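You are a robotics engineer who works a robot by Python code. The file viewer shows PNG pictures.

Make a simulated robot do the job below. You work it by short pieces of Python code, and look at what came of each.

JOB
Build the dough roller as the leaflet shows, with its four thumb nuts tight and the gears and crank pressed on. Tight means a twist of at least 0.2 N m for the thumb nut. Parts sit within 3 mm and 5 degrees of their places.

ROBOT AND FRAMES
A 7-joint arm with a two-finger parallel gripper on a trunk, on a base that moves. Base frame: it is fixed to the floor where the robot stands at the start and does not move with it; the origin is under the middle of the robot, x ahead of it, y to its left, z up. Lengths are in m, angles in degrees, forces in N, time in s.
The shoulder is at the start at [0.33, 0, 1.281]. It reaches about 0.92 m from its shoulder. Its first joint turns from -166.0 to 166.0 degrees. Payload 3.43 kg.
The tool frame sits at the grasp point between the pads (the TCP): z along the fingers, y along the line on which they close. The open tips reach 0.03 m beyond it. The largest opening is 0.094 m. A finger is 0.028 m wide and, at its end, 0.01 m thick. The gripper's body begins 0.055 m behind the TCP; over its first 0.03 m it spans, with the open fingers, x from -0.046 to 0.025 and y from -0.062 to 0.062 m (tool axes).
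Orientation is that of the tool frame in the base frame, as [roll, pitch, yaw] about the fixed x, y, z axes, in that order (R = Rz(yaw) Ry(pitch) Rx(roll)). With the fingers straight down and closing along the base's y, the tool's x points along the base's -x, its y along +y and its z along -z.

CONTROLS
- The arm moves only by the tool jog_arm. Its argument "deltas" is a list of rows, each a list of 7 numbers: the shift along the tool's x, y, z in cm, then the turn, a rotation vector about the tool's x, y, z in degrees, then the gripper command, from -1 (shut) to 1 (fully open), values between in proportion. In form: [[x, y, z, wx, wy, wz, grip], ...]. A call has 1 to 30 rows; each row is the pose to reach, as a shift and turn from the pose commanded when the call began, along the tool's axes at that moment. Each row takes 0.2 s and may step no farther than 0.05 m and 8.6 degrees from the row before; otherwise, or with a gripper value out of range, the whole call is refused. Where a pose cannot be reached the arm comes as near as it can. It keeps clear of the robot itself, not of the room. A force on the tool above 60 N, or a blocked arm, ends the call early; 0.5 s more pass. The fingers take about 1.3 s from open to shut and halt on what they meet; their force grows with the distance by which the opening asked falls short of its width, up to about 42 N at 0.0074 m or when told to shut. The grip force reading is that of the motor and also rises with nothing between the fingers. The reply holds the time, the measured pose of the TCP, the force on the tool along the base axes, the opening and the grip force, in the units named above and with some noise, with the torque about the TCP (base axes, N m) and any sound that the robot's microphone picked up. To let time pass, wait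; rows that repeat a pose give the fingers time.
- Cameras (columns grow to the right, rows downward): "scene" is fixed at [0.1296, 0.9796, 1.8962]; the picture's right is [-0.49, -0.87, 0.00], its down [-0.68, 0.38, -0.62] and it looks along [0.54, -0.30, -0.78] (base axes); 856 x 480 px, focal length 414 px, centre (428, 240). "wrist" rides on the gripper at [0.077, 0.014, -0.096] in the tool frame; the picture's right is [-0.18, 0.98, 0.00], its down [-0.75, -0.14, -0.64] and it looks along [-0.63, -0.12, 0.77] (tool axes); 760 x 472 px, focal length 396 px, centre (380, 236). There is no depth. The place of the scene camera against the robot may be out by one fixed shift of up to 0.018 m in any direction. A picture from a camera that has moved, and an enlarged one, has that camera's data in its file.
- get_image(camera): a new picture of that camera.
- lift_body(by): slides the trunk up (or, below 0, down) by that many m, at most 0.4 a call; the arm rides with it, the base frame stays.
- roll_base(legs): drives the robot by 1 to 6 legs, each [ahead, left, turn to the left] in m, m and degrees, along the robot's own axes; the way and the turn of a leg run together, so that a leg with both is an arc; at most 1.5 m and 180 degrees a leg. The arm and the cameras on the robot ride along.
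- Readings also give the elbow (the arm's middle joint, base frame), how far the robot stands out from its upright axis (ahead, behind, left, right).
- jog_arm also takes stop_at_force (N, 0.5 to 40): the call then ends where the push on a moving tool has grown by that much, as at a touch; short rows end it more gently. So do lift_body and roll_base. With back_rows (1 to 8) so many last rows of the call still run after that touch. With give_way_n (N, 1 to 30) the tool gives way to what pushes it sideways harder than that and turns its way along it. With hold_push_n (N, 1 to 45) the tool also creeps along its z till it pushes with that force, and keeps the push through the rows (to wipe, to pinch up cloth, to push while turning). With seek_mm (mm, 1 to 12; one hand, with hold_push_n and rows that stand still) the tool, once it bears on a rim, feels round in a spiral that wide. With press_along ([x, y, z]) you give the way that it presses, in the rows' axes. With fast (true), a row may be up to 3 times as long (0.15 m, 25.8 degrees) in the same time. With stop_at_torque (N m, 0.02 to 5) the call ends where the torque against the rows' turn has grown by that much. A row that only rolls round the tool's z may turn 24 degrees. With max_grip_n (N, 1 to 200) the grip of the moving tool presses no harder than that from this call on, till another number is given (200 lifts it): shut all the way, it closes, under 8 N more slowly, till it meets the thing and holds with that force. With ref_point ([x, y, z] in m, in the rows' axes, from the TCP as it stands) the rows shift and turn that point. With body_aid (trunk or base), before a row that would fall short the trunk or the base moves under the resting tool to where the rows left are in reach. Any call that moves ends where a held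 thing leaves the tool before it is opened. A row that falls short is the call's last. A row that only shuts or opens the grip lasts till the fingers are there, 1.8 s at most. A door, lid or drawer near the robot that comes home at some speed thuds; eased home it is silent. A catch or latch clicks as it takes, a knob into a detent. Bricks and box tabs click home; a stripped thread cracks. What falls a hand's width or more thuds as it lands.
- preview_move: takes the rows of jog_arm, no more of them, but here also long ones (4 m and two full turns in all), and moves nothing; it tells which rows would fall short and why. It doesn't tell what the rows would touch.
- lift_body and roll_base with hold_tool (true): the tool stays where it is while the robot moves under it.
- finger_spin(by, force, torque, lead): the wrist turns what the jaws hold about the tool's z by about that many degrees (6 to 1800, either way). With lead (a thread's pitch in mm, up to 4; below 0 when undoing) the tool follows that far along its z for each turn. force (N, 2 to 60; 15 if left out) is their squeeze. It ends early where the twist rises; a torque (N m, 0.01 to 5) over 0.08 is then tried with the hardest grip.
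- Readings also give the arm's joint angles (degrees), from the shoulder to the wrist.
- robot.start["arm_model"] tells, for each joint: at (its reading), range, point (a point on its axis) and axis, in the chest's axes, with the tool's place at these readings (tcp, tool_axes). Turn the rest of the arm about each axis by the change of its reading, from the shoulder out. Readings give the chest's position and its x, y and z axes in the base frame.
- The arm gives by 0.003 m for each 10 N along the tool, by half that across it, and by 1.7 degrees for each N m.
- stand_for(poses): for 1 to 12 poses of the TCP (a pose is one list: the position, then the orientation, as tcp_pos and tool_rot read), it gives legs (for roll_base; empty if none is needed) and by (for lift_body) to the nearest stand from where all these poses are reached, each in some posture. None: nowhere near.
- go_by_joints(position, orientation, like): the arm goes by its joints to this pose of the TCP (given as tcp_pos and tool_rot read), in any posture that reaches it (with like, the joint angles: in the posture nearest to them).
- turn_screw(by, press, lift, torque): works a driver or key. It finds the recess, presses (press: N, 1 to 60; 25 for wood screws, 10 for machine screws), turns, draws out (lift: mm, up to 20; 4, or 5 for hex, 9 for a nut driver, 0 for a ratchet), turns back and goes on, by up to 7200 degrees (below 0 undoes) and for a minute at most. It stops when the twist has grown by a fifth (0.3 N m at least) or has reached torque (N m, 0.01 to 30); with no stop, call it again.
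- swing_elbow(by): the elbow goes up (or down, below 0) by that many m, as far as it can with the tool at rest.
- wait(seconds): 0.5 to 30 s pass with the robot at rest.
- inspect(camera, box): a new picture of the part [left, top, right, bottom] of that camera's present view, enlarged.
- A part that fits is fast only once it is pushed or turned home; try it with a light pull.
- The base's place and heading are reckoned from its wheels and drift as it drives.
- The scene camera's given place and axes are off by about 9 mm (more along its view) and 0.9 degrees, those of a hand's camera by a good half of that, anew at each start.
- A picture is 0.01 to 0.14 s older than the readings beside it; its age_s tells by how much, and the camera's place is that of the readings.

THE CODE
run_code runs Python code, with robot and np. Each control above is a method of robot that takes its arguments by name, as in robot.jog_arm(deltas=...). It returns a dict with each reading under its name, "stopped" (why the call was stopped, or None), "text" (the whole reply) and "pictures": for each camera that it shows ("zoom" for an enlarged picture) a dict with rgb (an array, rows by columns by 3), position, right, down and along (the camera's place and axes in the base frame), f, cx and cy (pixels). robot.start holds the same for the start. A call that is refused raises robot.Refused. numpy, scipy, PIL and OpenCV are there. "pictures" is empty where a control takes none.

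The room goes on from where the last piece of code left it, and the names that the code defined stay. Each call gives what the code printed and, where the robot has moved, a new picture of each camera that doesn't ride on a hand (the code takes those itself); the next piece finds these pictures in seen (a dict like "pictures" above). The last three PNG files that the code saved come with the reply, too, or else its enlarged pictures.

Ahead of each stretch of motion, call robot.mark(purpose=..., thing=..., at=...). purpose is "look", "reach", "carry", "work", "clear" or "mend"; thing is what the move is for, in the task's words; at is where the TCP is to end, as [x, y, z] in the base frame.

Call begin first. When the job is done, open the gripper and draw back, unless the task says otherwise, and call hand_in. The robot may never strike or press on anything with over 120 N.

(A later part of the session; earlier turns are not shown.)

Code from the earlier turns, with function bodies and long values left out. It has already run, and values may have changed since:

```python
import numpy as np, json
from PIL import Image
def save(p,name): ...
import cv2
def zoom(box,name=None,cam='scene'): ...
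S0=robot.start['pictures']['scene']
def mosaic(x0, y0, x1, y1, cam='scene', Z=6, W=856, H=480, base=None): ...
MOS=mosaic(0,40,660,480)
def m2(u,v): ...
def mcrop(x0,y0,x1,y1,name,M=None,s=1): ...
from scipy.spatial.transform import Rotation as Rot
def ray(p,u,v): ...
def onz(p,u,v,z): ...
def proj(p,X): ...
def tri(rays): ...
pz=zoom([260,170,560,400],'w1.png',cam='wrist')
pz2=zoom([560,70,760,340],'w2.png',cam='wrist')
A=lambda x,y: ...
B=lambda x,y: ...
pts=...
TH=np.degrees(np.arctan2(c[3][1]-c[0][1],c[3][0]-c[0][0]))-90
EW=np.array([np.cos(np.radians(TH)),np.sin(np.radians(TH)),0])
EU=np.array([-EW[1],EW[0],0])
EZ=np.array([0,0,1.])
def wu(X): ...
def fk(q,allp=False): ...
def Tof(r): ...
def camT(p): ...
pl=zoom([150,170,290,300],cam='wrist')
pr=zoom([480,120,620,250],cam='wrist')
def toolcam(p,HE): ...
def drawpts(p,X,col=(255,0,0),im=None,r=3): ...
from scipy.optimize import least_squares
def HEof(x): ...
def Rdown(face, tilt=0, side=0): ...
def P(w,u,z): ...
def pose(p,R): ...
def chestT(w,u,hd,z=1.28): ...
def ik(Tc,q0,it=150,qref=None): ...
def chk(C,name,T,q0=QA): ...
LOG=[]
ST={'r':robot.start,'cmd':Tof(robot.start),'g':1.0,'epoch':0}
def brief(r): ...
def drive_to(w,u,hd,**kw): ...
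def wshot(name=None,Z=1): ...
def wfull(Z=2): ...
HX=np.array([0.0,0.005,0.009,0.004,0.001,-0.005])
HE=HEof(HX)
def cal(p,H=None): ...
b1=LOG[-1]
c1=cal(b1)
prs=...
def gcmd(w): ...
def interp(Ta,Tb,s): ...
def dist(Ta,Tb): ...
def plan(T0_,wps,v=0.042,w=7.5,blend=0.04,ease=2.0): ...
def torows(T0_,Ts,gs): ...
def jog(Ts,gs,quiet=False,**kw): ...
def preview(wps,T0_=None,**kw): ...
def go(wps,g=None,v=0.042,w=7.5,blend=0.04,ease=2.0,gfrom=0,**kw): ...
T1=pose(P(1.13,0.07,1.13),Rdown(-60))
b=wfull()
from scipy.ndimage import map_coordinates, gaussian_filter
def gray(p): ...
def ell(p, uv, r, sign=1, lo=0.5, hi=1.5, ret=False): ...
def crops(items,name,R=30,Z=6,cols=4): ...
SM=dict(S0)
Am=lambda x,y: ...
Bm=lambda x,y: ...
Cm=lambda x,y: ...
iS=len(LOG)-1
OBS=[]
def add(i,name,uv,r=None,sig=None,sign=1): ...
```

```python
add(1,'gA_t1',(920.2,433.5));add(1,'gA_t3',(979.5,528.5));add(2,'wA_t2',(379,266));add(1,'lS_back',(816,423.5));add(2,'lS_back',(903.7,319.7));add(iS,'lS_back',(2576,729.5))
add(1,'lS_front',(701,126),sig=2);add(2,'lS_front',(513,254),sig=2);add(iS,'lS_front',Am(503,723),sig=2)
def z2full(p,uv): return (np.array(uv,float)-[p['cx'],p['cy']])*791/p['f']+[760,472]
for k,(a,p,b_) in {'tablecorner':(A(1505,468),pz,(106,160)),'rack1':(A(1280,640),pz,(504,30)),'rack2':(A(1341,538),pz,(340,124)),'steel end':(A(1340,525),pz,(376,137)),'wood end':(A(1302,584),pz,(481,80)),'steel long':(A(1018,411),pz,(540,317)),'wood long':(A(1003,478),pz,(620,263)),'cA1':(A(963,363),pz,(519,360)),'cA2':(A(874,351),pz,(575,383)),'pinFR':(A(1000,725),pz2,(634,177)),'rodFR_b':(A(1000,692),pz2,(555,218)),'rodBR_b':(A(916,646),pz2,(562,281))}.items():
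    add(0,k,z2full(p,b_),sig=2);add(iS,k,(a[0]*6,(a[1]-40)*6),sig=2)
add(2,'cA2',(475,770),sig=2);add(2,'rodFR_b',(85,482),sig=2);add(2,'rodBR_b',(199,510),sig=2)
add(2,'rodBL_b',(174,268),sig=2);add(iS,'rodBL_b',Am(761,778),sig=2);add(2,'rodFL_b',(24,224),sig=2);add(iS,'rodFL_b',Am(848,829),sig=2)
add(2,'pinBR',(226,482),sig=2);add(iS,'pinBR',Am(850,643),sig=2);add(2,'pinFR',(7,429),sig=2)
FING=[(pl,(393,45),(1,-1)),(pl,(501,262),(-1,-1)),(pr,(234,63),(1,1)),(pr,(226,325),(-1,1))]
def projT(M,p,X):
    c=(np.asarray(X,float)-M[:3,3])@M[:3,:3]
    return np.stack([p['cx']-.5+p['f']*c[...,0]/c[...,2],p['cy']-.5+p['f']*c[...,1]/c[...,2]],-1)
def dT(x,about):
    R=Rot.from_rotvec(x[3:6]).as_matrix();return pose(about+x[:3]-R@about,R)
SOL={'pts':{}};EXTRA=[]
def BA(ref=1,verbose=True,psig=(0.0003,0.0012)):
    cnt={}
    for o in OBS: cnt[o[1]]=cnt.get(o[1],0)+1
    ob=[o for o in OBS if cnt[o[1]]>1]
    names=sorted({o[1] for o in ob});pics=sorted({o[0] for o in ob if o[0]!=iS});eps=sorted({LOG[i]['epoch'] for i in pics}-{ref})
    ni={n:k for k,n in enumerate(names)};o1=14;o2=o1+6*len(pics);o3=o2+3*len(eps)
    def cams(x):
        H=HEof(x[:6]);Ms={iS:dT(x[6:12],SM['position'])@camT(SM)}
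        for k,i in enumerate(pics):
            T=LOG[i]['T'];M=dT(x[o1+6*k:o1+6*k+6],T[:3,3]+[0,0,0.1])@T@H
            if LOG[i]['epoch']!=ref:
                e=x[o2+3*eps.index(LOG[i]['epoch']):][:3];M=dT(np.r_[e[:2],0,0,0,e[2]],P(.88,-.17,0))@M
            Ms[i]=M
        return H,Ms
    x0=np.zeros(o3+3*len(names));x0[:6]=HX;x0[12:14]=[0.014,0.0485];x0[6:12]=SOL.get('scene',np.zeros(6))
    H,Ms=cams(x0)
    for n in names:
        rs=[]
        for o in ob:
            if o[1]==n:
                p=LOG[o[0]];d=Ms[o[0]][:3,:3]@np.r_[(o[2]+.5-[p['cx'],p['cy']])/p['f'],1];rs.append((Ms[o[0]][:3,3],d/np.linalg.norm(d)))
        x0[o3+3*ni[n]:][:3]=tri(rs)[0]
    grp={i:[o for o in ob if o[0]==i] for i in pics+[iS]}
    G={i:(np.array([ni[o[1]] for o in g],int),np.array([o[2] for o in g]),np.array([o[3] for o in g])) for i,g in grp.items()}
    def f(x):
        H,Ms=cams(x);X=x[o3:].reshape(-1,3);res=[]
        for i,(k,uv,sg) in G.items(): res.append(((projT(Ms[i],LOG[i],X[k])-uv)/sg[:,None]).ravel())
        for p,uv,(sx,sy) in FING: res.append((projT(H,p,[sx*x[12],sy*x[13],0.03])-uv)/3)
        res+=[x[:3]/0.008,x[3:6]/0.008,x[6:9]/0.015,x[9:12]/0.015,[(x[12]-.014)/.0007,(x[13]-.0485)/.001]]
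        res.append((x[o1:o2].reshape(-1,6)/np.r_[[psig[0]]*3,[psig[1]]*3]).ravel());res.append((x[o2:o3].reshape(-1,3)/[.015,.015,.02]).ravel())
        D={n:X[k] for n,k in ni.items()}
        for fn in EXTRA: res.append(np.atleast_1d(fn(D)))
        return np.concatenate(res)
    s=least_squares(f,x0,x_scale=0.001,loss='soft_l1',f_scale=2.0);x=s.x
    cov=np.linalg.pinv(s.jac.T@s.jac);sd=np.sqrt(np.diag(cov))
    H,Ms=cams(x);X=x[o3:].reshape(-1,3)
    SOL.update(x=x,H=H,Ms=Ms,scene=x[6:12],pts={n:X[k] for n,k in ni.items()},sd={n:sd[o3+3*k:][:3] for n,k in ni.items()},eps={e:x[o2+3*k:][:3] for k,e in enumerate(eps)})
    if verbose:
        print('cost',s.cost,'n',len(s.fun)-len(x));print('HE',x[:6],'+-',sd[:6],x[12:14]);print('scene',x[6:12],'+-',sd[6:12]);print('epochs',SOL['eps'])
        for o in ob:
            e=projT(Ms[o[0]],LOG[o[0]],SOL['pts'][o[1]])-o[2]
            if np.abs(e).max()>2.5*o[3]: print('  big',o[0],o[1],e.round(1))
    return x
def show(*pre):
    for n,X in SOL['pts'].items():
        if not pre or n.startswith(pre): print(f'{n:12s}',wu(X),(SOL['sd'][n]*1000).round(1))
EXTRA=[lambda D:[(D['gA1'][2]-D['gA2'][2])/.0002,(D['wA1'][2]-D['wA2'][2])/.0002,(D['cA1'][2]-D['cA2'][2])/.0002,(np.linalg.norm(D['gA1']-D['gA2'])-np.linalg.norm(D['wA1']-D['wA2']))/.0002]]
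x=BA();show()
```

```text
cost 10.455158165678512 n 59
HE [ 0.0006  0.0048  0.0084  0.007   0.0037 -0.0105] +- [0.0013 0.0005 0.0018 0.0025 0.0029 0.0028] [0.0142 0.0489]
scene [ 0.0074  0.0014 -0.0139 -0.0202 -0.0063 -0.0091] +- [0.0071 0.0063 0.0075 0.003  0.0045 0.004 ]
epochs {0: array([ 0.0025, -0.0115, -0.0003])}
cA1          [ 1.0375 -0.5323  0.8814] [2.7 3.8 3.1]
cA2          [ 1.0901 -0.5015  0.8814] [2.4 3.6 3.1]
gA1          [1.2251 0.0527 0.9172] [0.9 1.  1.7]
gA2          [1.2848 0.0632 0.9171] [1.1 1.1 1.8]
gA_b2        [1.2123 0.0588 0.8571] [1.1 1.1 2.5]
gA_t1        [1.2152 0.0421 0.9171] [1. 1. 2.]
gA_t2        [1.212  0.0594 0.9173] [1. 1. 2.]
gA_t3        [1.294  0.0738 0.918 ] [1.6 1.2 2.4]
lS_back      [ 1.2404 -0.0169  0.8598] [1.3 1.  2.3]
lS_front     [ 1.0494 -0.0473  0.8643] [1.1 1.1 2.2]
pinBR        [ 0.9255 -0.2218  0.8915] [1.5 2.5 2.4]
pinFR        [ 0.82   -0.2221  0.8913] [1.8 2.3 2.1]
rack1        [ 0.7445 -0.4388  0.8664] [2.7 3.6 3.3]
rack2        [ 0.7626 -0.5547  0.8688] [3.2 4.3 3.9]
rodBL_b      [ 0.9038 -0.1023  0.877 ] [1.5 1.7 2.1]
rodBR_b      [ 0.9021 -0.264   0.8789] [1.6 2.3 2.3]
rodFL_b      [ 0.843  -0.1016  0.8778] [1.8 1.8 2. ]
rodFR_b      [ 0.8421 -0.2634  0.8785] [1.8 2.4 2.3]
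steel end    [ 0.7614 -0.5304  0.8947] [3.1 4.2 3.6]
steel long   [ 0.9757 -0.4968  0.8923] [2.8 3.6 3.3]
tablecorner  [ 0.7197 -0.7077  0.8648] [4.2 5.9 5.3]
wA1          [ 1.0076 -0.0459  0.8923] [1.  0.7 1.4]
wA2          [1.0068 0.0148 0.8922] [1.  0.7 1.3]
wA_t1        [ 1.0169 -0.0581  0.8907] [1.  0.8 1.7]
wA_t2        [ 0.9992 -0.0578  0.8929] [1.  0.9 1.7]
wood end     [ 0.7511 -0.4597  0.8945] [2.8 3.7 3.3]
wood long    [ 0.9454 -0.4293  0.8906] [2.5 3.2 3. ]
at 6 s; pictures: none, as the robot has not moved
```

```python
EXTRA=[lambda D:[(D['gA1'][2]-D['gA2'][2])/.0002,(D['wA1'][2]-D['wA2'][2])/.0002,(D['cA1'][2]-D['cA2'][2])/.0002,(np.linalg.norm(D['gA1']-D['gA2'])-.06)/.0003,(np.linalg.norm(D['wA1']-D['wA2'])-.06)/.0003]]
x=BA();show('g','rod','l');HX=x[:6];HE=SOL['H']
def withM(p,M):
    q=dict(p);q['position']=M[:3,3];q['right']=M[:3,0];q['down']=M[:3,1];q['along']=M[:3,2];return q
SC=withM(S0,SOL['Ms'][iS]);ZT=0.860
def vert(p,uv,X):
    o,d=ray(p,*uv);t=((X-o)[:2]@d[:2])/(d[:2]@d[:2]);return o+t*d
for n,a in[('rodFR_b',A(1060,505)),('rodBR_b',A(967,459)),('rodFL_b',A(900,643)),('rodBL_b',A(805,592))]: print(n,wu(vert(SC,a,SOL['pts'][n])))
for k,l in pts.items(): print(k,[wu(onz(SC,*a,ZT+h)).round(3).tolist() for a,h in l])
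for nm,b0,b1,t0,t1 in[('D',B(644,527),A(219,942),(270.6,206.8),(389.2,132.2)),('S',A(503,725),A(806,381),A(308,256),(501,51))]:
    X0=onz(SC,*b0,ZT);X1=onz(SC,*b1,ZT);e=(X1-X0)/np.linalg.norm(X1-X0)
    for X,t in((X0,t0),(X1,t1)):
        o,d=ray(SC,*t);Y=o+d*((X-o)@e)/(d@e);print(nm,wu(X).round(3),wu(Y).round(3),np.linalg.norm(Y-X).round(3))
```

```text
cost 11.443311010769879 n 60
HE [-0.0005  0.0046  0.0101  0.0074  0.0035 -0.0104] +- [0.0011 0.0005 0.0014 0.0025 0.0029 0.0028] [0.014  0.0482]
scene [ 0.0137 -0.0019 -0.0201 -0.0206 -0.0066 -0.0098] +- [0.0058 0.0058 0.0063 0.003  0.0046 0.004 ]
epochs {0: array([ 0.0045, -0.0077, -0.001 ])}
gA1          [1.2243 0.0522 0.9179] [0.8 0.8 1.7]
gA2          [1.2835 0.0626 0.9179] [0.9 0.9 1.7]
gA_b2        [1.2116 0.0582 0.8582] [1.1 0.9 2.4]
gA_t1        [1.2146 0.0417 0.9177] [1.  0.9 1.9]
gA_t2        [1.2114 0.0588 0.9179] [1.  0.9 1.9]
gA_t3        [1.2927 0.0731 0.9188] [1.4 1.  2.3]
lS_back      [ 1.2395 -0.0169  0.8609] [1.1 1.  2.2]
lS_front     [ 1.0499 -0.0472  0.8651] [1.1 1.1 2.2]
rodBL_b      [ 0.9052 -0.1019  0.8777] [1.3 1.6 2.1]
rodBR_b      [ 0.9034 -0.2626  0.8796] [1.5 2.  2.2]
rodFL_b      [ 0.8447 -0.1012  0.8785] [1.4 1.6 2. ]
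rodFR_b      [ 0.8437 -0.2621  0.8792] [1.5 2.1 2.2]
rodFR_b [ 0.8455 -0.2614  1.0158]
rodBR_b [ 0.9057 -0.2617  1.0156]
rodFL_b [ 0.8462 -0.1005  1.0157]
rodBL_b [ 0.9065 -0.1012  1.015 ]
table corners [[0.724, -0.713, 0.86], [1.336, -0.713, 0.86], [1.339, 1.328, 0.86], [0.73, 0.936, 0.86]]
base [[0.97, -0.086, 0.86], [0.782, -0.084, 0.86], [0.779, -0.287, 0.86]]
greyA [[1.211, 0.058, 0.86], [1.21, 0.046, 0.86]]
greyB [[1.066, 0.746, 0.86], [1.086, 0.664, 0.86]]
whiteA [[0.999, 0.025, 0.86], [1.001, -0.059, 0.86]]
whiteB [[1.179, -0.591, 0.86], [1.101, -0.621, 0.86]]
capA [[1.097, -0.49, 0.86], [1.025, -0.534, 0.86]]
capB [[1.137, 0.742, 0.86], [1.162, 0.662, 0.86]]
plate [[0.806, 0.914, 0.86], [0.814, 0.737, 0.86]]
nuts [[1.226, 0.698, 0.874], [0.782, 0.331, 0.874], [0.8, 0.169, 0.874]]
gears [[1.292, 0.692, 0.872], [0.806, 0.242, 0.872]]
rampA [[0.915, 0.164, 0.86], [0.916, 0.034, 0.86], [0.958, 0.164, 0.86]]
rampB [[1.115, 0.158, 0.86]]
crank [[1.234, -0.577, 0.87]]
leafD [[1.05, 0.617, 0.86], [1.057, 0.196, 0.86], [1.239, 0.621, 0.86]]
leafS [[1.053, -0.05, 0.86], [1.12, -0.468, 0.86], [1.24, -0.017, 0.86]]
ketchup [[0.998, 0.15, 0.86], [1.048, 0.162, 0.86], [1.01, 0.096, 0.86]]
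D [1.05  0.617 0.86 ] [1.196 0.619 1.128] 0.305
D [1.057 0.196 0.86 ] [1.211 0.199 1.121] 0.303
S [ 1.053 -0.05   0.86 ] [ 1.202 -0.027  1.121] 0.302
S [ 1.12  -0.468  0.86 ] [ 1.27  -0.444  1.121] 0.302
at 6 s; pictures: none, as the robot has not moved
```

```python
T2=pose(P(1.254,.0574,0.985),Rdown(-80))
go([pose(P(1.245,.062,1.07),Rdown(-80)),T2],v=0.035)
b=wfull();save(b,'a.png');print(len(LOG)-1)
c=cal(b)
for n in SOL['pts']:
    if n[0] in 'gl': print(n,projT(b['T']@HE,b,SOL['pts'][n]).round(1))
```

```text
t=8.5 tcp=[1.1773, 0.4329, 0.9864] wu=[1.2531 0.056  0.9864] rot=[179.9, 0.1, 117.4] F=[0.4, 0.2, 0.1] M=[0.01, 0.0, -0.05] w=0.0939 gf=0.1
  q=[57.4, 84.4, -98.6, 92.1, 83.9, -81.6, 115.2] elbow=[ 0.93 -0.05  1.25] base=[0.2827, 0.3517, 17.6] chest=[0.5931, 0.4465, 1.2855] stopped=None ["joints allow a turn about the tool's z of: [60.0, -280.0]"]
  off target mm [-0.9 -1.4  1.4] deg [-0.04 -0.13 -0.23]
4
gA1 [603.5 304.5]
gA2 [880.6 259.4]
gA_b2 [588.6 179.1]
gA_t1 [566.5 346.3]
gA_t2 [538.3 276.4]
gA_t3 [932.3 211.8]
lS_back [704.2 411.7]
lS_front [167.  488.5]
at 9 s; pictures: scene, a.png
```

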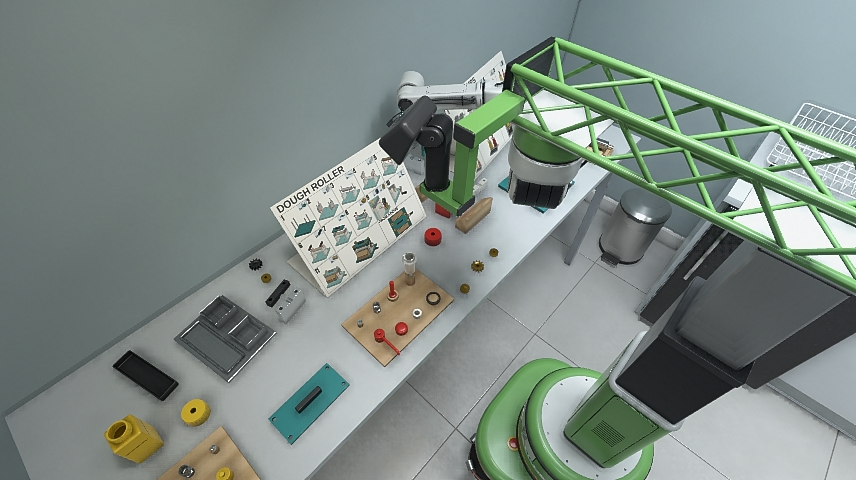

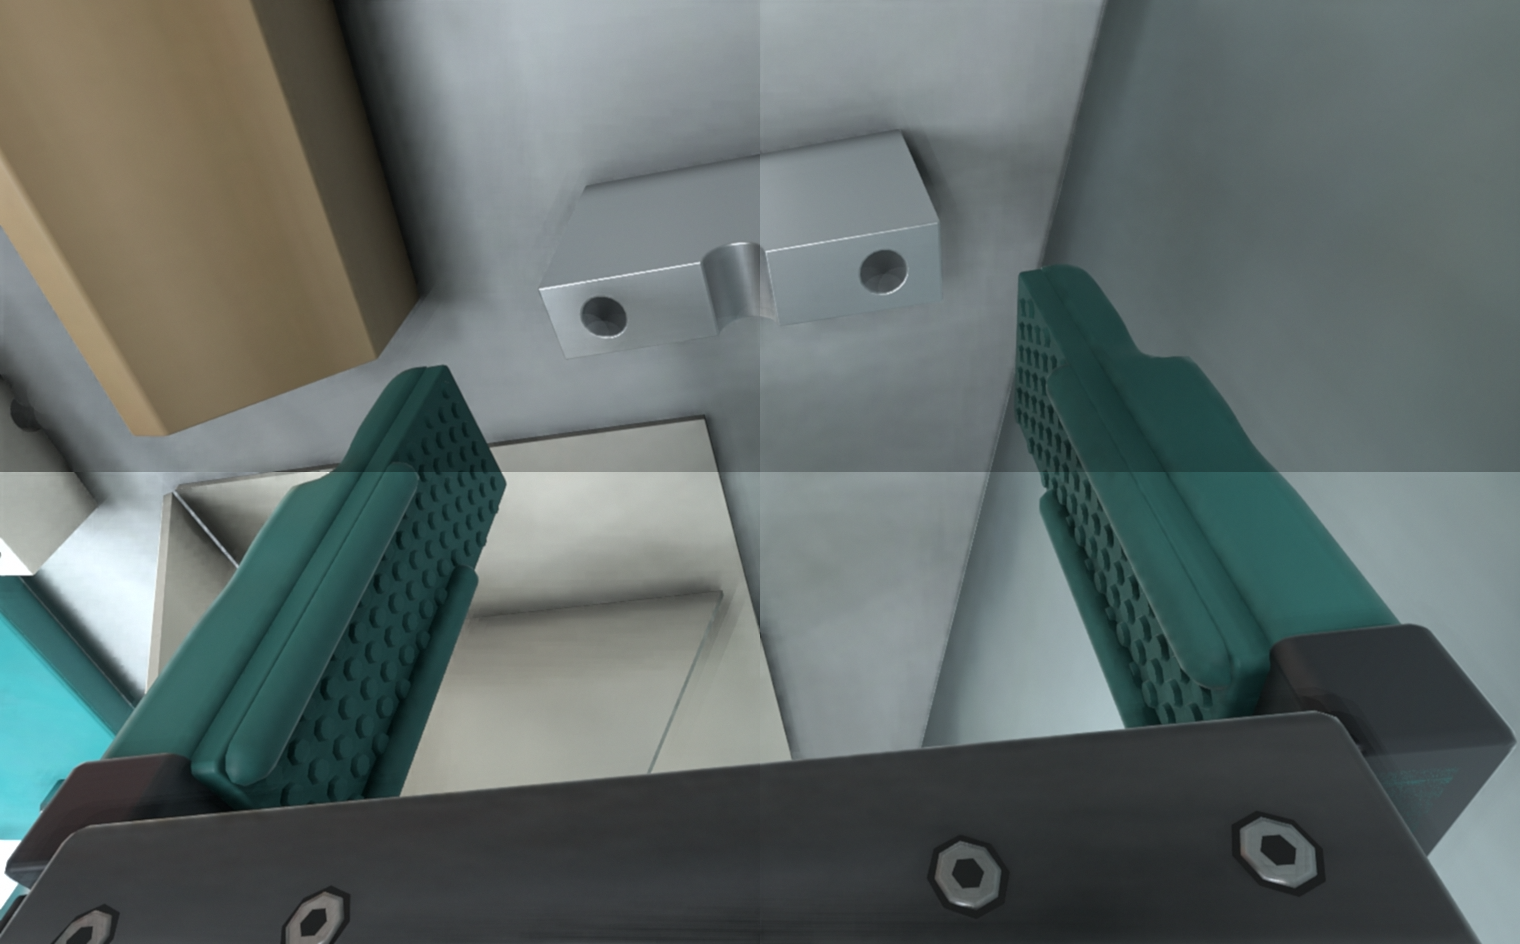

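```python
add(4,'gA1',(604,317),21,lo if False else None) if False else None
add(4,'gA1',(604,317),21);add(4,'gA2',(883,272),22)
add(4,'gA_t1',(566,358));add(4,'gA_t2',(539.5,288.5));add(4,'gA_t3',(938,222));add(4,'gA_b2',(586,186));add(4,'lS_back',(705,418));add(4,'gA_b3',(902,130));add(2,'gA_b3',(1103,187),sig=2)
add(4,'wA_t1',(33,575));add(4,'lS_front',(165,493),sig=2);add(4,'wA_b1',(98,503));add(2,'wA_b1',(447,246),sig=2)
add(4,'rB_1',(377,358));add(2,'rB_1',(783,212));add(1,'rB_1',(872,290),sig=2)
crops([(LOG[o[0]],o[2]) for o in OBS[-16:]],'a.png',R=30,Z=4,cols=6)
x=BA();show('g','rod','l','w')
```

```text
cost 56.956087356735665 n 83
HE [-0.0004  0.0045  0.011   0.005  -0.0011 -0.0064] +- [0.001  0.0004 0.0013 0.0022 0.0022 0.0024] [0.014 0.048]
scene [ 0.0176  0.0003 -0.028  -0.0216 -0.0112 -0.0148] +- [0.0056 0.0052 0.0053 0.0028 0.0041 0.0038]
epochs {0: array([ 0.0021, -0.0049,  0.0007])}
  big 1 rB_1 [ 4.1 33.3]
gA1          [1.2246 0.051  0.9201] [0.4 0.7 1.2]
gA2          [1.2837 0.0612 0.92  ] [0.5 0.8 1.2]
gA_b2        [1.2119 0.0573 0.8612] [0.5 0.8 1.4]
gA_b3        [1.2946 0.0713 0.8609] [0.9 1.  2.9]
gA_t1        [1.2149 0.0406 0.9199] [0.5 0.7 1.2]
gA_t2        [1.212  0.0575 0.9197] [0.5 0.8 1.2]
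gA_t3        [1.2937 0.0715 0.92  ] [0.6 0.9 1.5]
lS_back      [ 1.2398 -0.0179  0.8632] [0.5 0.8 1.4]
lS_front     [ 1.0509 -0.0469  0.8668] [0.7 0.9 1.4]
rodBL_b      [ 0.9066 -0.1009  0.8789] [1.1 1.6 1.9]
rodBR_b      [ 0.9041 -0.2608  0.8814] [1.3 1.9 2. ]
rodFL_b      [ 0.8465 -0.0999  0.8794] [1.2 1.5 1.8]
rodFR_b      [ 0.8447 -0.26    0.8805] [1.4 1.9 1.9]
wA1          [ 1.0095 -0.0455  0.8943] [0.7 0.6 1.1]
wA2          [1.009  0.0145 0.8942] [0.6 0.7 1.1]
wA_b1        [ 1.02   -0.0553  0.8623] [1.1 1.5 1.8]
wA_t1        [ 1.0185 -0.0571  0.8948] [0.7 0.7 1.3]
wA_t2        [ 1.0011 -0.0573  0.895 ] [0.7 0.7 1.5]
wood end     [ 0.7538 -0.4548  0.8956] [2.4 2.8 3. ]
wood long    [ 0.9462 -0.425   0.8932] [2.2 2.5 2.7]
at 9 s; pictures: a.png
```

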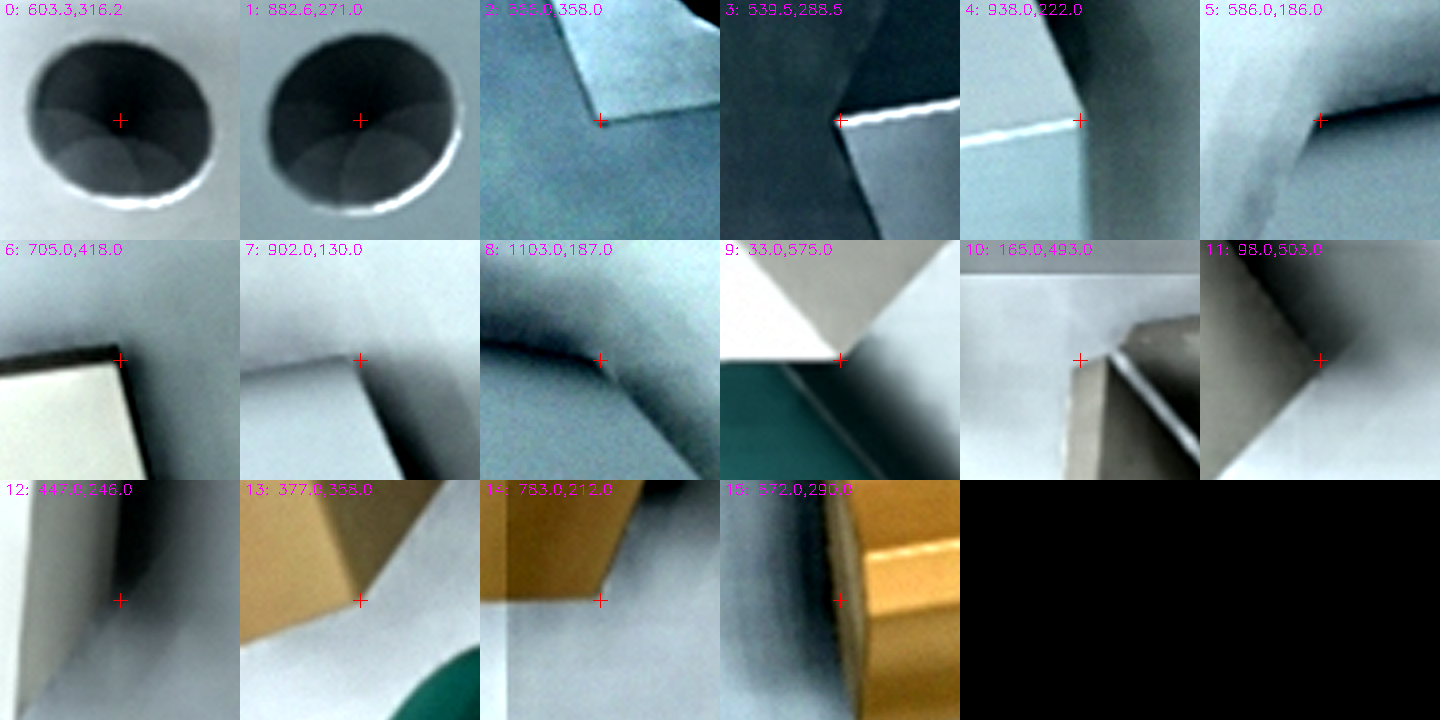

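```python
add(1,'rB_1',(878,324),sig=1.5);add(4,'gA_b3',(899,129))
x=BA();HX=x[:6];HE=SOL['H'];show('gA')
def faceof(d): return np.degrees(np.arctan2(d@EU,d@EW))
g1,g2=SOL['pts']['gA1'],SOL['pts']['gA2'];cA=(g1+g2)/2;fa=faceof(g2-g1)-90;print(wu(cA),fa)
Tg=pose(cA+[0,0,0.021],Rdown(fa))
def errnow(): return Tof(ST['r'])[:3,3]-ST['cmd'][:3,3]
Tc=Tg.copy();Tc[:2,3]-=errnow()[:2]*0.5
go(Tc,v=0.02)
b=wfull();save(b,'a.png');print(len(LOG)-1)
```

```text
cost 23.767773607819468 n 83
HE [-0.0003  0.0045  0.0109  0.0052 -0.0013 -0.0065] +- [0.001  0.0004 0.0013 0.0022 0.0022 0.0024] [0.014 0.048]
scene [ 0.017   0.0007 -0.0281 -0.0218 -0.0115 -0.0148] +- [0.0056 0.0052 0.0053 0.0028 0.0041 0.0037]
epochs {0: array([ 0.002 , -0.0051,  0.0006])}
gA1          [1.2246 0.0511 0.9202] [0.4 0.7 1.2]
gA2          [1.2837 0.0612 0.9202] [0.5 0.8 1.2]
gA_b2        [1.2118 0.0574 0.8613] [0.5 0.8 1.4]
gA_b3        [1.2935 0.072  0.8626] [0.9 1.  2.9]
gA_t1        [1.2148 0.0406 0.9201] [0.5 0.7 1.2]
gA_t2        [1.212  0.0576 0.9198] [0.5 0.7 1.2]
gA_t3        [1.2937 0.0715 0.9201] [0.6 0.9 1.5]
[1.2542 0.0562 0.9202] -80.26666108516687
t=9.9 tcp=[1.1768, 0.4337, 0.9423] wu=[1.2529 0.0569 0.9423] rot=[179.9, 0.0, 117.4] F=[0.4, 0.0, 1.3] M=[-0.03, -0.03, -0.02] w=0.0939 gf=0.1
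  q=[56.5, 80.2, -100.9, 89.2, 80.1, -79.1, 114.2] elbow=[ 0.93 -0.04  1.22] base=[0.2827, 0.3517, 17.6] chest=[0.5931, 0.4466, 1.2855] stopped=None ["joints allow a turn about the tool's z of: [60.0, -280.0]"]
  off target mm [-1.7  0.   1.1] deg [ 0.05 -0.09  0.04]
5
at 10 s; pictures: scene, a.png
```

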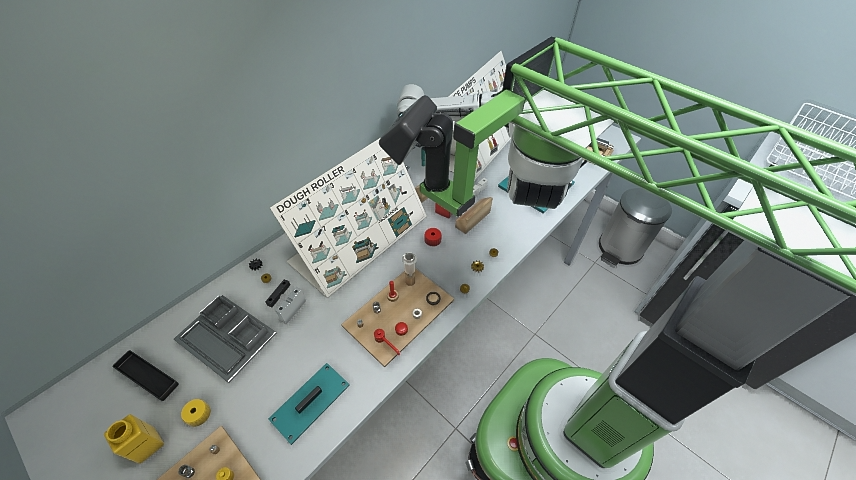

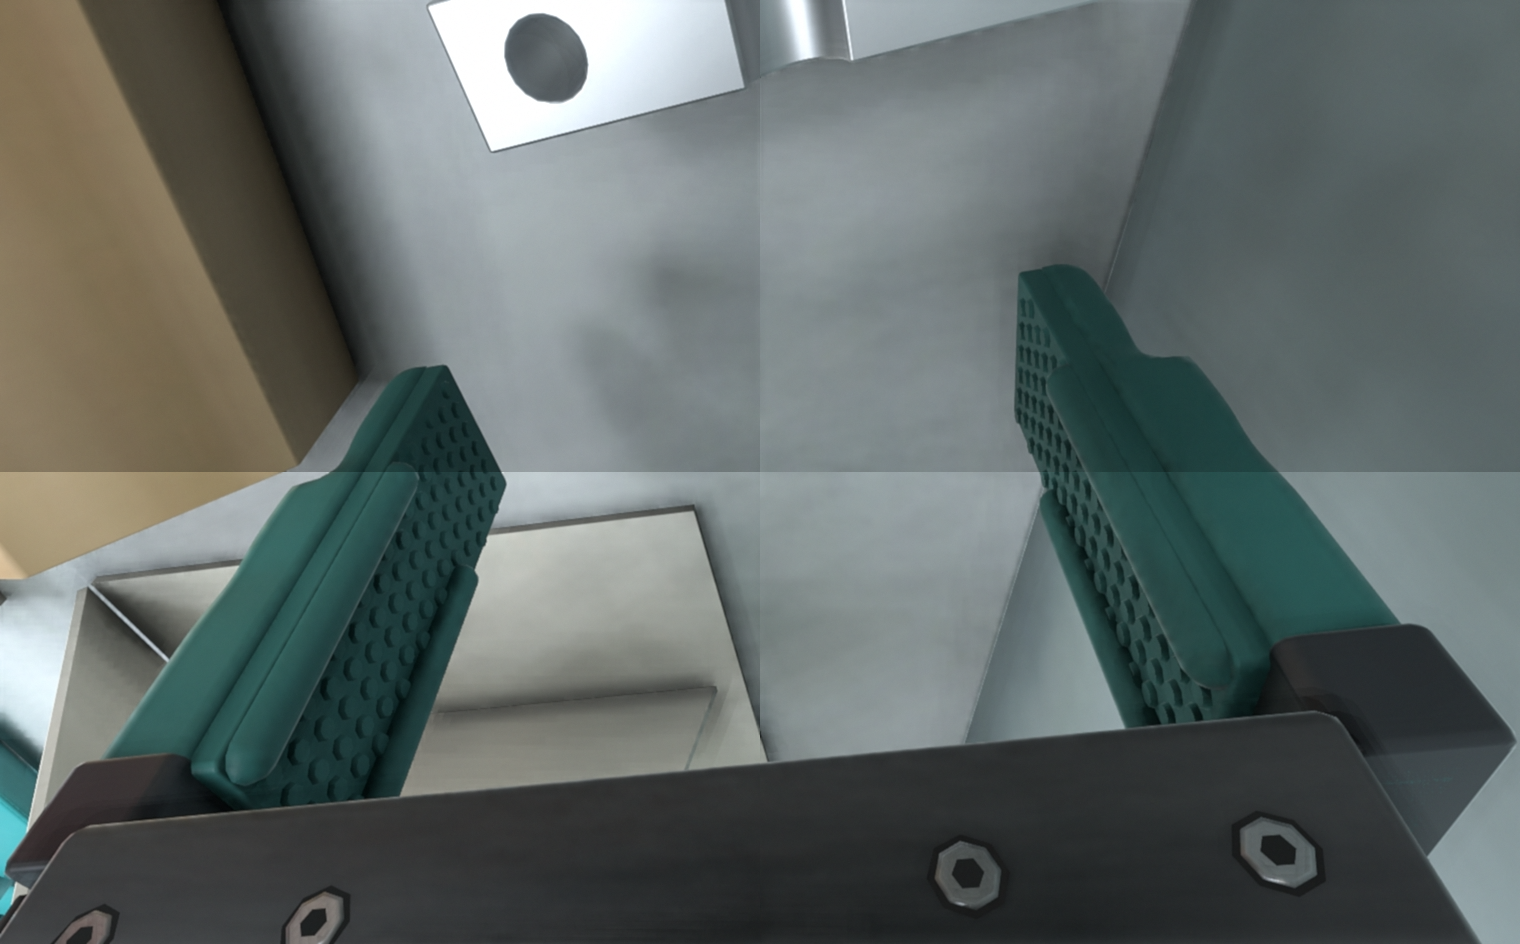

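```python
b=LOG[5];M=b['T']@HE
print(ST['r']['text'])
uvh,el=ell(b,(546,58),43,ret=True);print(uvh,el)
uv=np.array([(427,6),(492,152),(744,87),(851,60),uvh],float)
Xb=np.array([(-.042,.009,0),(-.042,-.009,0),(-.0065,-.009,0),(.0065,-.009,0),(-.03,0,0)])
def fitpose(M,p,Xb,uv,T0_,prior=None):
    def f(x):
        T=T0_@dT(x,np.zeros(3));r=(projT(M,p,Xb@T[:3,:3].T+T[:3,3])-uv).ravel()
        return r if prior is None else np.r_[r,x/np.array(prior)]
    s=least_squares(f,np.zeros(6),x_scale=0.01);return T0_@dT(s.x,np.zeros(3)),s.fun
T,res=fitpose(M,b,Xb,uv,pose(cA+EU*.05,Rot.from_euler('z',TH+10,degrees=True).as_matrix()))
print(wu(T[:3,3]),Rot.from_matrix(T[:3,:3]).as_euler('xyz',degrees=True)-[0,0,TH],res.round(1))
zoom([370,60,470,200],'a.png')
save(robot.get_image(camera='wrist')['pictures']['wrist'],'b.png')
```

```text
time: 9.9
tcp_pos: [1.1768, 0.4337, 0.9423]
tool_rot: [179.9, 0.0, 117.4]
contact_force: [0.4, 0.0, 1.3]
torque: [-0.03, -0.03, -0.02]
gripper_width: 0.0939
grasp_force: 0.1
joint angles: [56.5, 80.2, -100.9, 89.2, 80.1, -79.1, 114.2]
elbow: [0.8967, 0.2471, 1.2151]
joints allow a turn about the tool's z of: [60.0, -280.0]
trunk travel left (down, up): [-0.48, 0.13]
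robot x, y, heading: [0.2827, 0.3517, 17.6]
stands out: [0.949, 0.45, 0.34, 0.355]
chest position: [0.5931, 0.4466, 1.2855]
chest axes: [[0.9554, 0.2953, -0.0002], [-0.2953, 0.9554, 0.0], [0.0002, 0.0, 1.0]]
[545.7032  57.9362] (78.3597412109375, 94.09442138671875, 147.5185546875)
[1.2621 0.119  0.9212] [-3.1975 -6.1119 14.8382] [-0.4 -1.8  1.3  1.6  1.3  0.3 -1.5 -0.1 -0.5  0.3]
at 10 s; pictures: a.png, b.png
```

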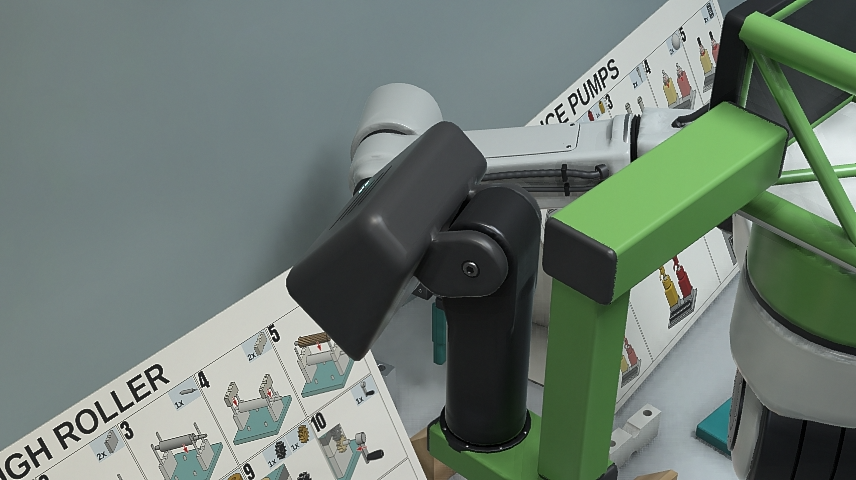

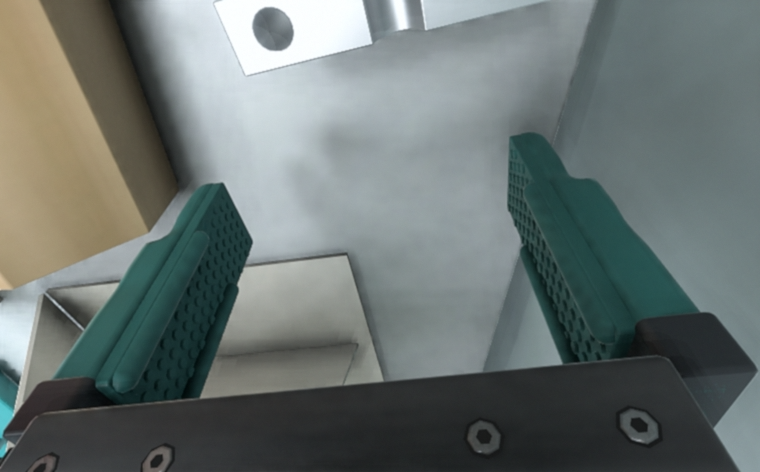

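```python
def fitflat(M,p,Xb,uv,c0,yaw0,z,zsig=None):
    def Tf(x): return pose(np.r_[x[:2],z+(x[3] if zsig else 0)],Rot.from_euler('z',x[2],degrees=True).as_matrix())
    def f(x):
        T=Tf(x);return np.r_[(projT(M,p,Xb@T[:3,:3].T+T[:3,3])-uv).ravel(),x[3]/(zsig or 1)]
    s=least_squares(f,np.r_[c0[:2],TH+yaw0,0],x_scale=[.001,.001,1,.001]);return Tf(s.x),s.x[2]-TH,s.fun
Xb[:,0]*=0.99
T,yw,res=fitflat(M,b,Xb,uv,cA+EU*.06,14,0.9202,0.001);print(wu(T[:3,3]),yw,res.round(1))
for i,uvs in((4,[(1100,0),(920,745)]),(5,[(1190,0),(965,742)]),(2,[(1345,0),(830,700)])): print([wu(onz(cal(LOG[i]),*q,0.861)).round(3) for q in uvs])
def grasp(c,face,z0,tilt=0):
    R=Rdown(face,tilt);return pose(c-R[:,2]*z0,R)
def back(T,d): return pose(T[:3,3]-T[:3,2]*d,T[:3,:3])
def up(T,d): return pose(T[:3,3]+EZ*d,T[:3,:3])
Tg=grasp(T[:3,3],yw-90,0.021,-15);print(wu(Tg[:3,3]),wu(Tg[:3,2]))
Tp=up(Tg,0.035)
C=pose(ST['r']['chest position'],np.array(ST['r']['chest axes']).T)
q,e,Pj=ik(np.linalg.inv(C)@Tg,ST['r']['joint angles'],40);print(q,[wu(C[:3,:3]@p_+C[:3,3]).round(3) for p_ in Pj])
preview([up(ST['cmd'],0.04),Tp,Tg])
```

```text
[1.2624 0.1182 0.9181] 13.418998920700435 [-2.3 -2.   0.4  2.   3.3 -0.4 -3.2  0.1  2.   0.7 -2.1]
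[array([1.337, 0.1  , 0.861]), array([ 1.335, -0.218,  0.861])]
[array([1.338, 0.108, 0.861]), array([ 1.336, -0.138,  0.861])]
[array([1.338, 0.165, 0.861]), array([ 1.335, -0.337,  0.861])]
[1.2637 0.1129 0.9384] [-0.0601  0.2518 -0.9659]
[ 52.5894  76.9041 -95.1044  82.5941  92.1427 -79.1466 105.2045] [array([0.7  , 0.246, 1.386]), array([0.7  , 0.246, 1.286]), array([0.766, 0.159, 1.261]), array([ 0.947, -0.02 ,  1.198]), array([1.055, 0.002, 1.178]), array([1.276, 0.061, 1.136]), array([1.272, 0.079, 1.069])]
6 every row is in reach
at 10 s; pictures: scene
```

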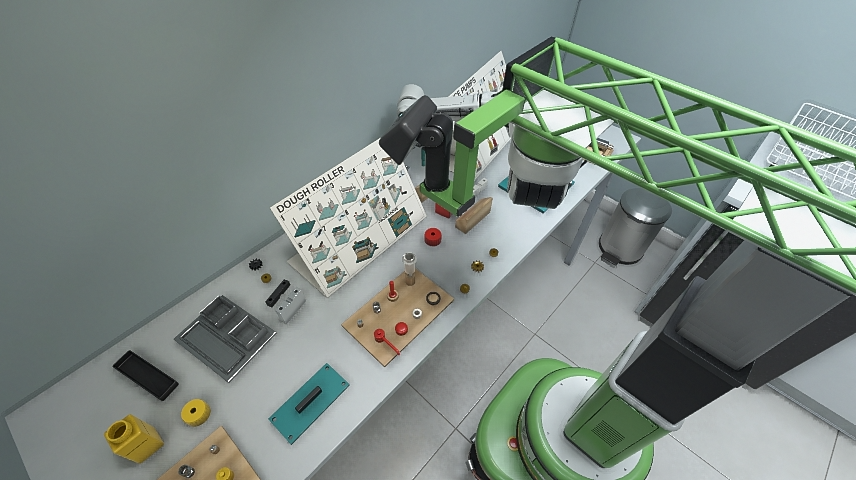

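```python
o1,d1=ray(SC,*A(1010,110));o2,d2=ray(cal(LOG[0]),596,680)
t=np.linalg.solve(np.c_[d1[:2],-d2[:2]],(o2-o1)[:2]);print('room corner',wu(o1+t[0]*d1))
robot.mark(purpose='mend',thing='grey bearing block',at=Tg[:3,3].tolist())
go([pose(P(1.256,.07,.978),Rdown(-79,-4)),Tp],v=0.02,w=5,blend=0.02)
b=wfull();save(b,'a.png');print(len(LOG)-1)
```

```text
room corner [ 1.3405 -1.1825  0.6854]
t=11.5 tcp=[1.1705, 0.4893, 0.9747] wu=[1.2637 0.1118 0.9747] rot=[-180.0, -15.1, 120.9] F=[-0.6, 0.1, -1.1] M=[0.03, 0.01, 0.04] w=0.0939 gf=0.0
  q=[53.5, 79.9, -92.9, 85.2, 94.7, -81.7, 107.0] elbow=[ 0.94 -0.03  1.22] base=[0.2827, 0.3517, 17.6] chest=[0.5932, 0.4476, 1.283] stopped=None ["joints allow a turn about the tool's z of: [60.0, -270.0]"]
  off target mm [ 0.  -1.1  1.3] deg [ 0.09  0.05 -0.15]
6
at 12 s; pictures: scene, a.png
```

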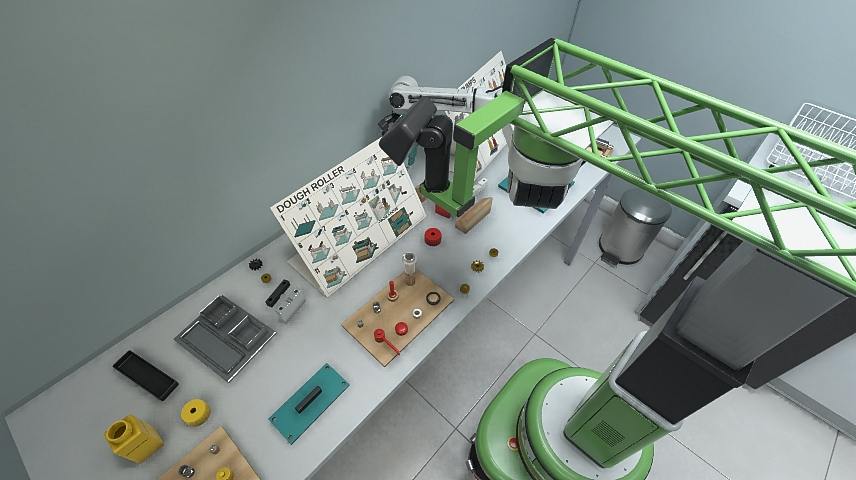

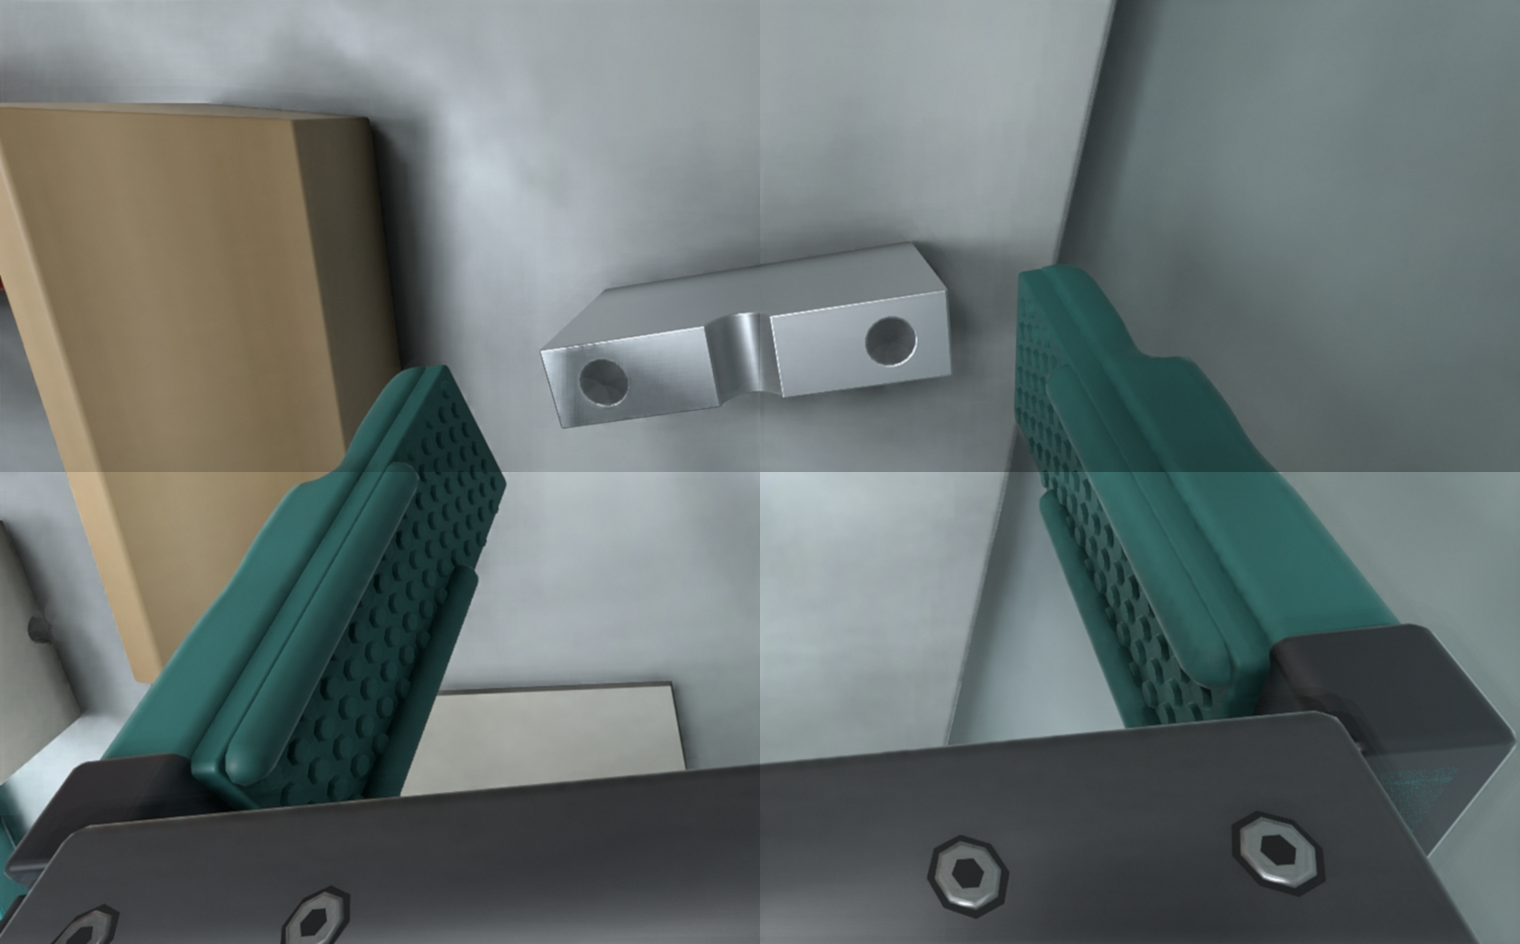

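```python
add(6,'hA1',(603,382),23,sign=0);add(6,'hA2',(890,341),24,sign=0);add(5,'hA1',uvh,sig=1.0)
add(6,'hA_t1',(563,428));add(5,'hA_t1',(492,152));add(6,'hA_t2',(540.5,350));add(5,'hA_t2',(427,6))
add(6,'hA_g2',(783,396));add(5,'hA_g2',(851,60));add(6,'hA_g1',(720,405));add(5,'hA_g1',(744,87))
add(6,'lS_back',(671,684.5));add(5,'lS_back',(694,509));add(5,'rB_1',(300,464));add(5,'lS_front',(79,590),sig=2);add(6,'wA_b1',(81,713),sig=2)
crops([(LOG[o[0]],o[2]) for o in OBS[-16:]],'a.png',R=30,Z=4,cols=6)
x=BA();HX=x[:6];HE=SOL['H'];show('gA','hA')
M=SOL['Ms'][6];b=LOG[6]
h1=[o[2] for o in OBS if o[:2]==(6,'hA1')][0];h2=[o[2] for o in OBS if o[:2]==(6,'hA2')][0]
Xb=np.array([(-.03,0,0),(.03,0,0),(-.0415,-.009,0),(-.0415,.009,0),(.0415,.009,0),(.0415,-.009,0),(-.0415,.009,-.06),(.0415,.009,-.06)])
uv=np.array([h1,h2,(563,428),(540.5,350),(947,289),(951,375),(605,289),(912,241)])
T,yw,res=fitflat(M,b,Xb,uv,T[:3,3],13,0.9202,0.001);print(wu(T[:3,3]),yw,res.round(1))
```

```text
cost 31.688446267028127 n 98
HE [-0.0009  0.0043  0.0112  0.0047  0.0007 -0.0075] +- [0.0008 0.0004 0.001  0.0021 0.002  0.0021] [0.0139 0.0478]
scene [ 0.0174 -0.001  -0.0258 -0.0203 -0.0097 -0.0139] +- [0.0051 0.0051 0.005  0.0027 0.004  0.0036]
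epochs {0: array([ 0.0023, -0.0063, -0.0002])}
gA1          [1.2247 0.0511 0.919 ] [0.3 0.6 1. ]
gA2          [1.2839 0.0613 0.919 ] [0.4 0.6 1.1]
gA_b2        [1.2119 0.0575 0.8599] [0.4 0.6 1.2]
gA_b3        [1.2937 0.0722 0.8613] [0.8 0.9 2.8]
gA_t1        [1.215  0.0406 0.9189] [0.4 0.6 1.1]
gA_t2        [1.2121 0.0576 0.9187] [0.4 0.6 1.1]
gA_t3        [1.2938 0.0716 0.9189] [0.5 0.6 1.3]
hA1          [1.2325 0.1105 0.9178] [0.4 1.  2.6]
hA_g1        [1.2572 0.1066 0.9161] [0.4 1.1 3. ]
hA_g2        [1.2707 0.1099 0.9165] [0.5 0.9 2.6]
hA_t1        [1.2233 0.0991 0.9178] [0.7 1.6 3.4]
hA_t2        [1.2188 0.116  0.9166] [0.7 1.  2.6]
[1.2623 0.1177 0.9198] 12.804119812495056 [ 0.7  0.7  1.4  1.  -0.   1.  -0.4 -1.  -0.8 -0.5  0.8  0.9  0.7 -1.5 -2.9 -1.  -0.4]
at 12 s; pictures: a.png
```

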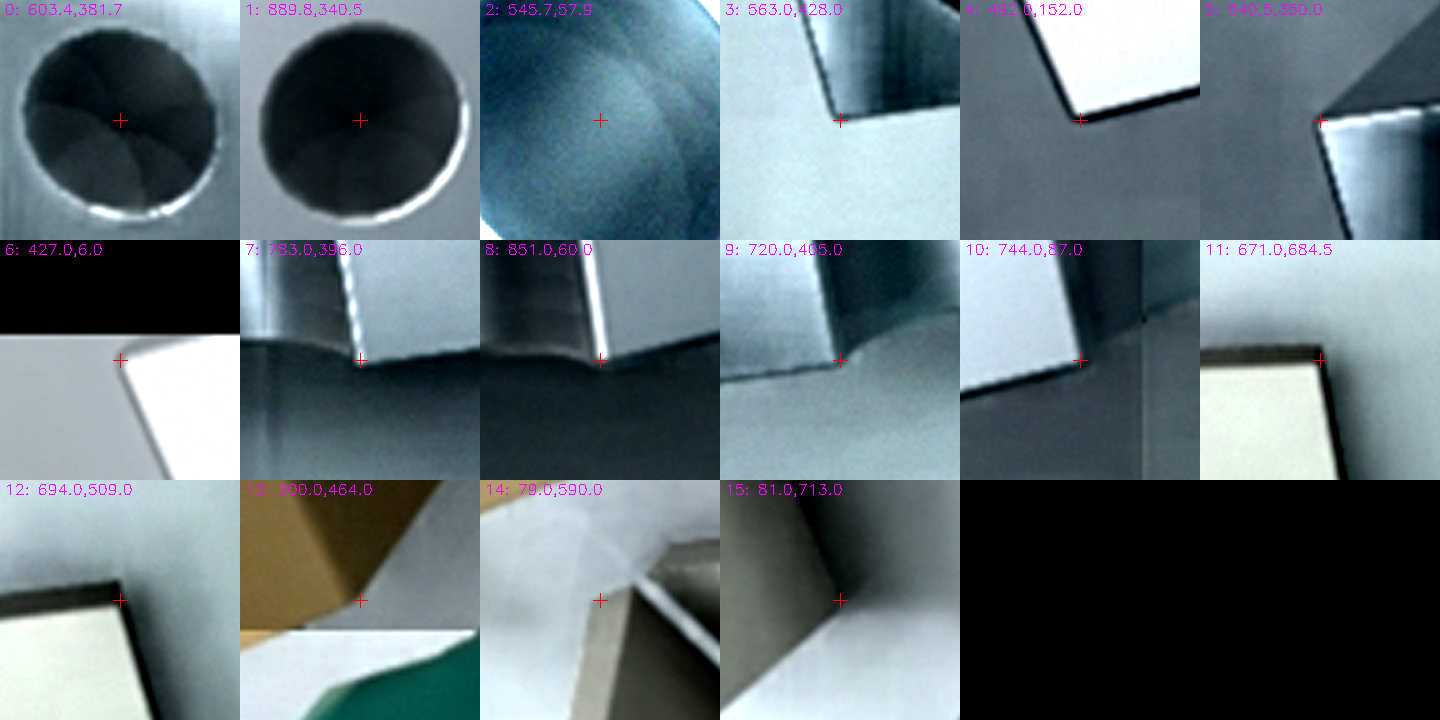

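```python
cA=T[:3,3].copy();cA[2]=0.919;BLK0=pose(cA,T[:3,:3])
Tg=grasp(cA,yw-90,0.021,-15);Tc=Tg.copy();Tc[:3,3]-=[0,0,0.0012]
robot.mark(purpose='reach',thing='grey bearing block',at=Tg[:3,3].tolist())
go(Tc,v=0.02)
b=wfull();print(len(LOG)-1)
uvp=projT(b['T']@HE,b,Xb@BLK0[:3,:3].T+cA);im=b['rgb'].copy()
for u_,v_ in uvp: cv2.circle(im,(int(round(u_)),int(round(v_))),4,(255,0,0),1)
Image.fromarray(im).save('a.png')
```

```text
t=12.6 tcp=[1.1699, 0.4887, 0.9383] wu=[1.263  0.1114 0.9383] rot=[-179.8, -15.1, 120.5] F=[-0.6, -0.3, -0.1] M=[0.0, 0.02, -0.02] w=0.0939 gf=0.0
  q=[52.9, 76.7, -94.4, 82.9, 91.9, -79.8, 105.9] elbow=[ 0.95 -0.02  1.2 ] base=[0.2827, 0.3517, 17.6] chest=[0.5933, 0.4477, 1.283] stopped=None ["joints allow a turn about the tool's z of: [70.0, -270.0]"]
  off target mm [-0.5 -1.   0.2] deg [-0.01  0.22  0.12]
7
at 13 s; pictures: scene, a.png
```

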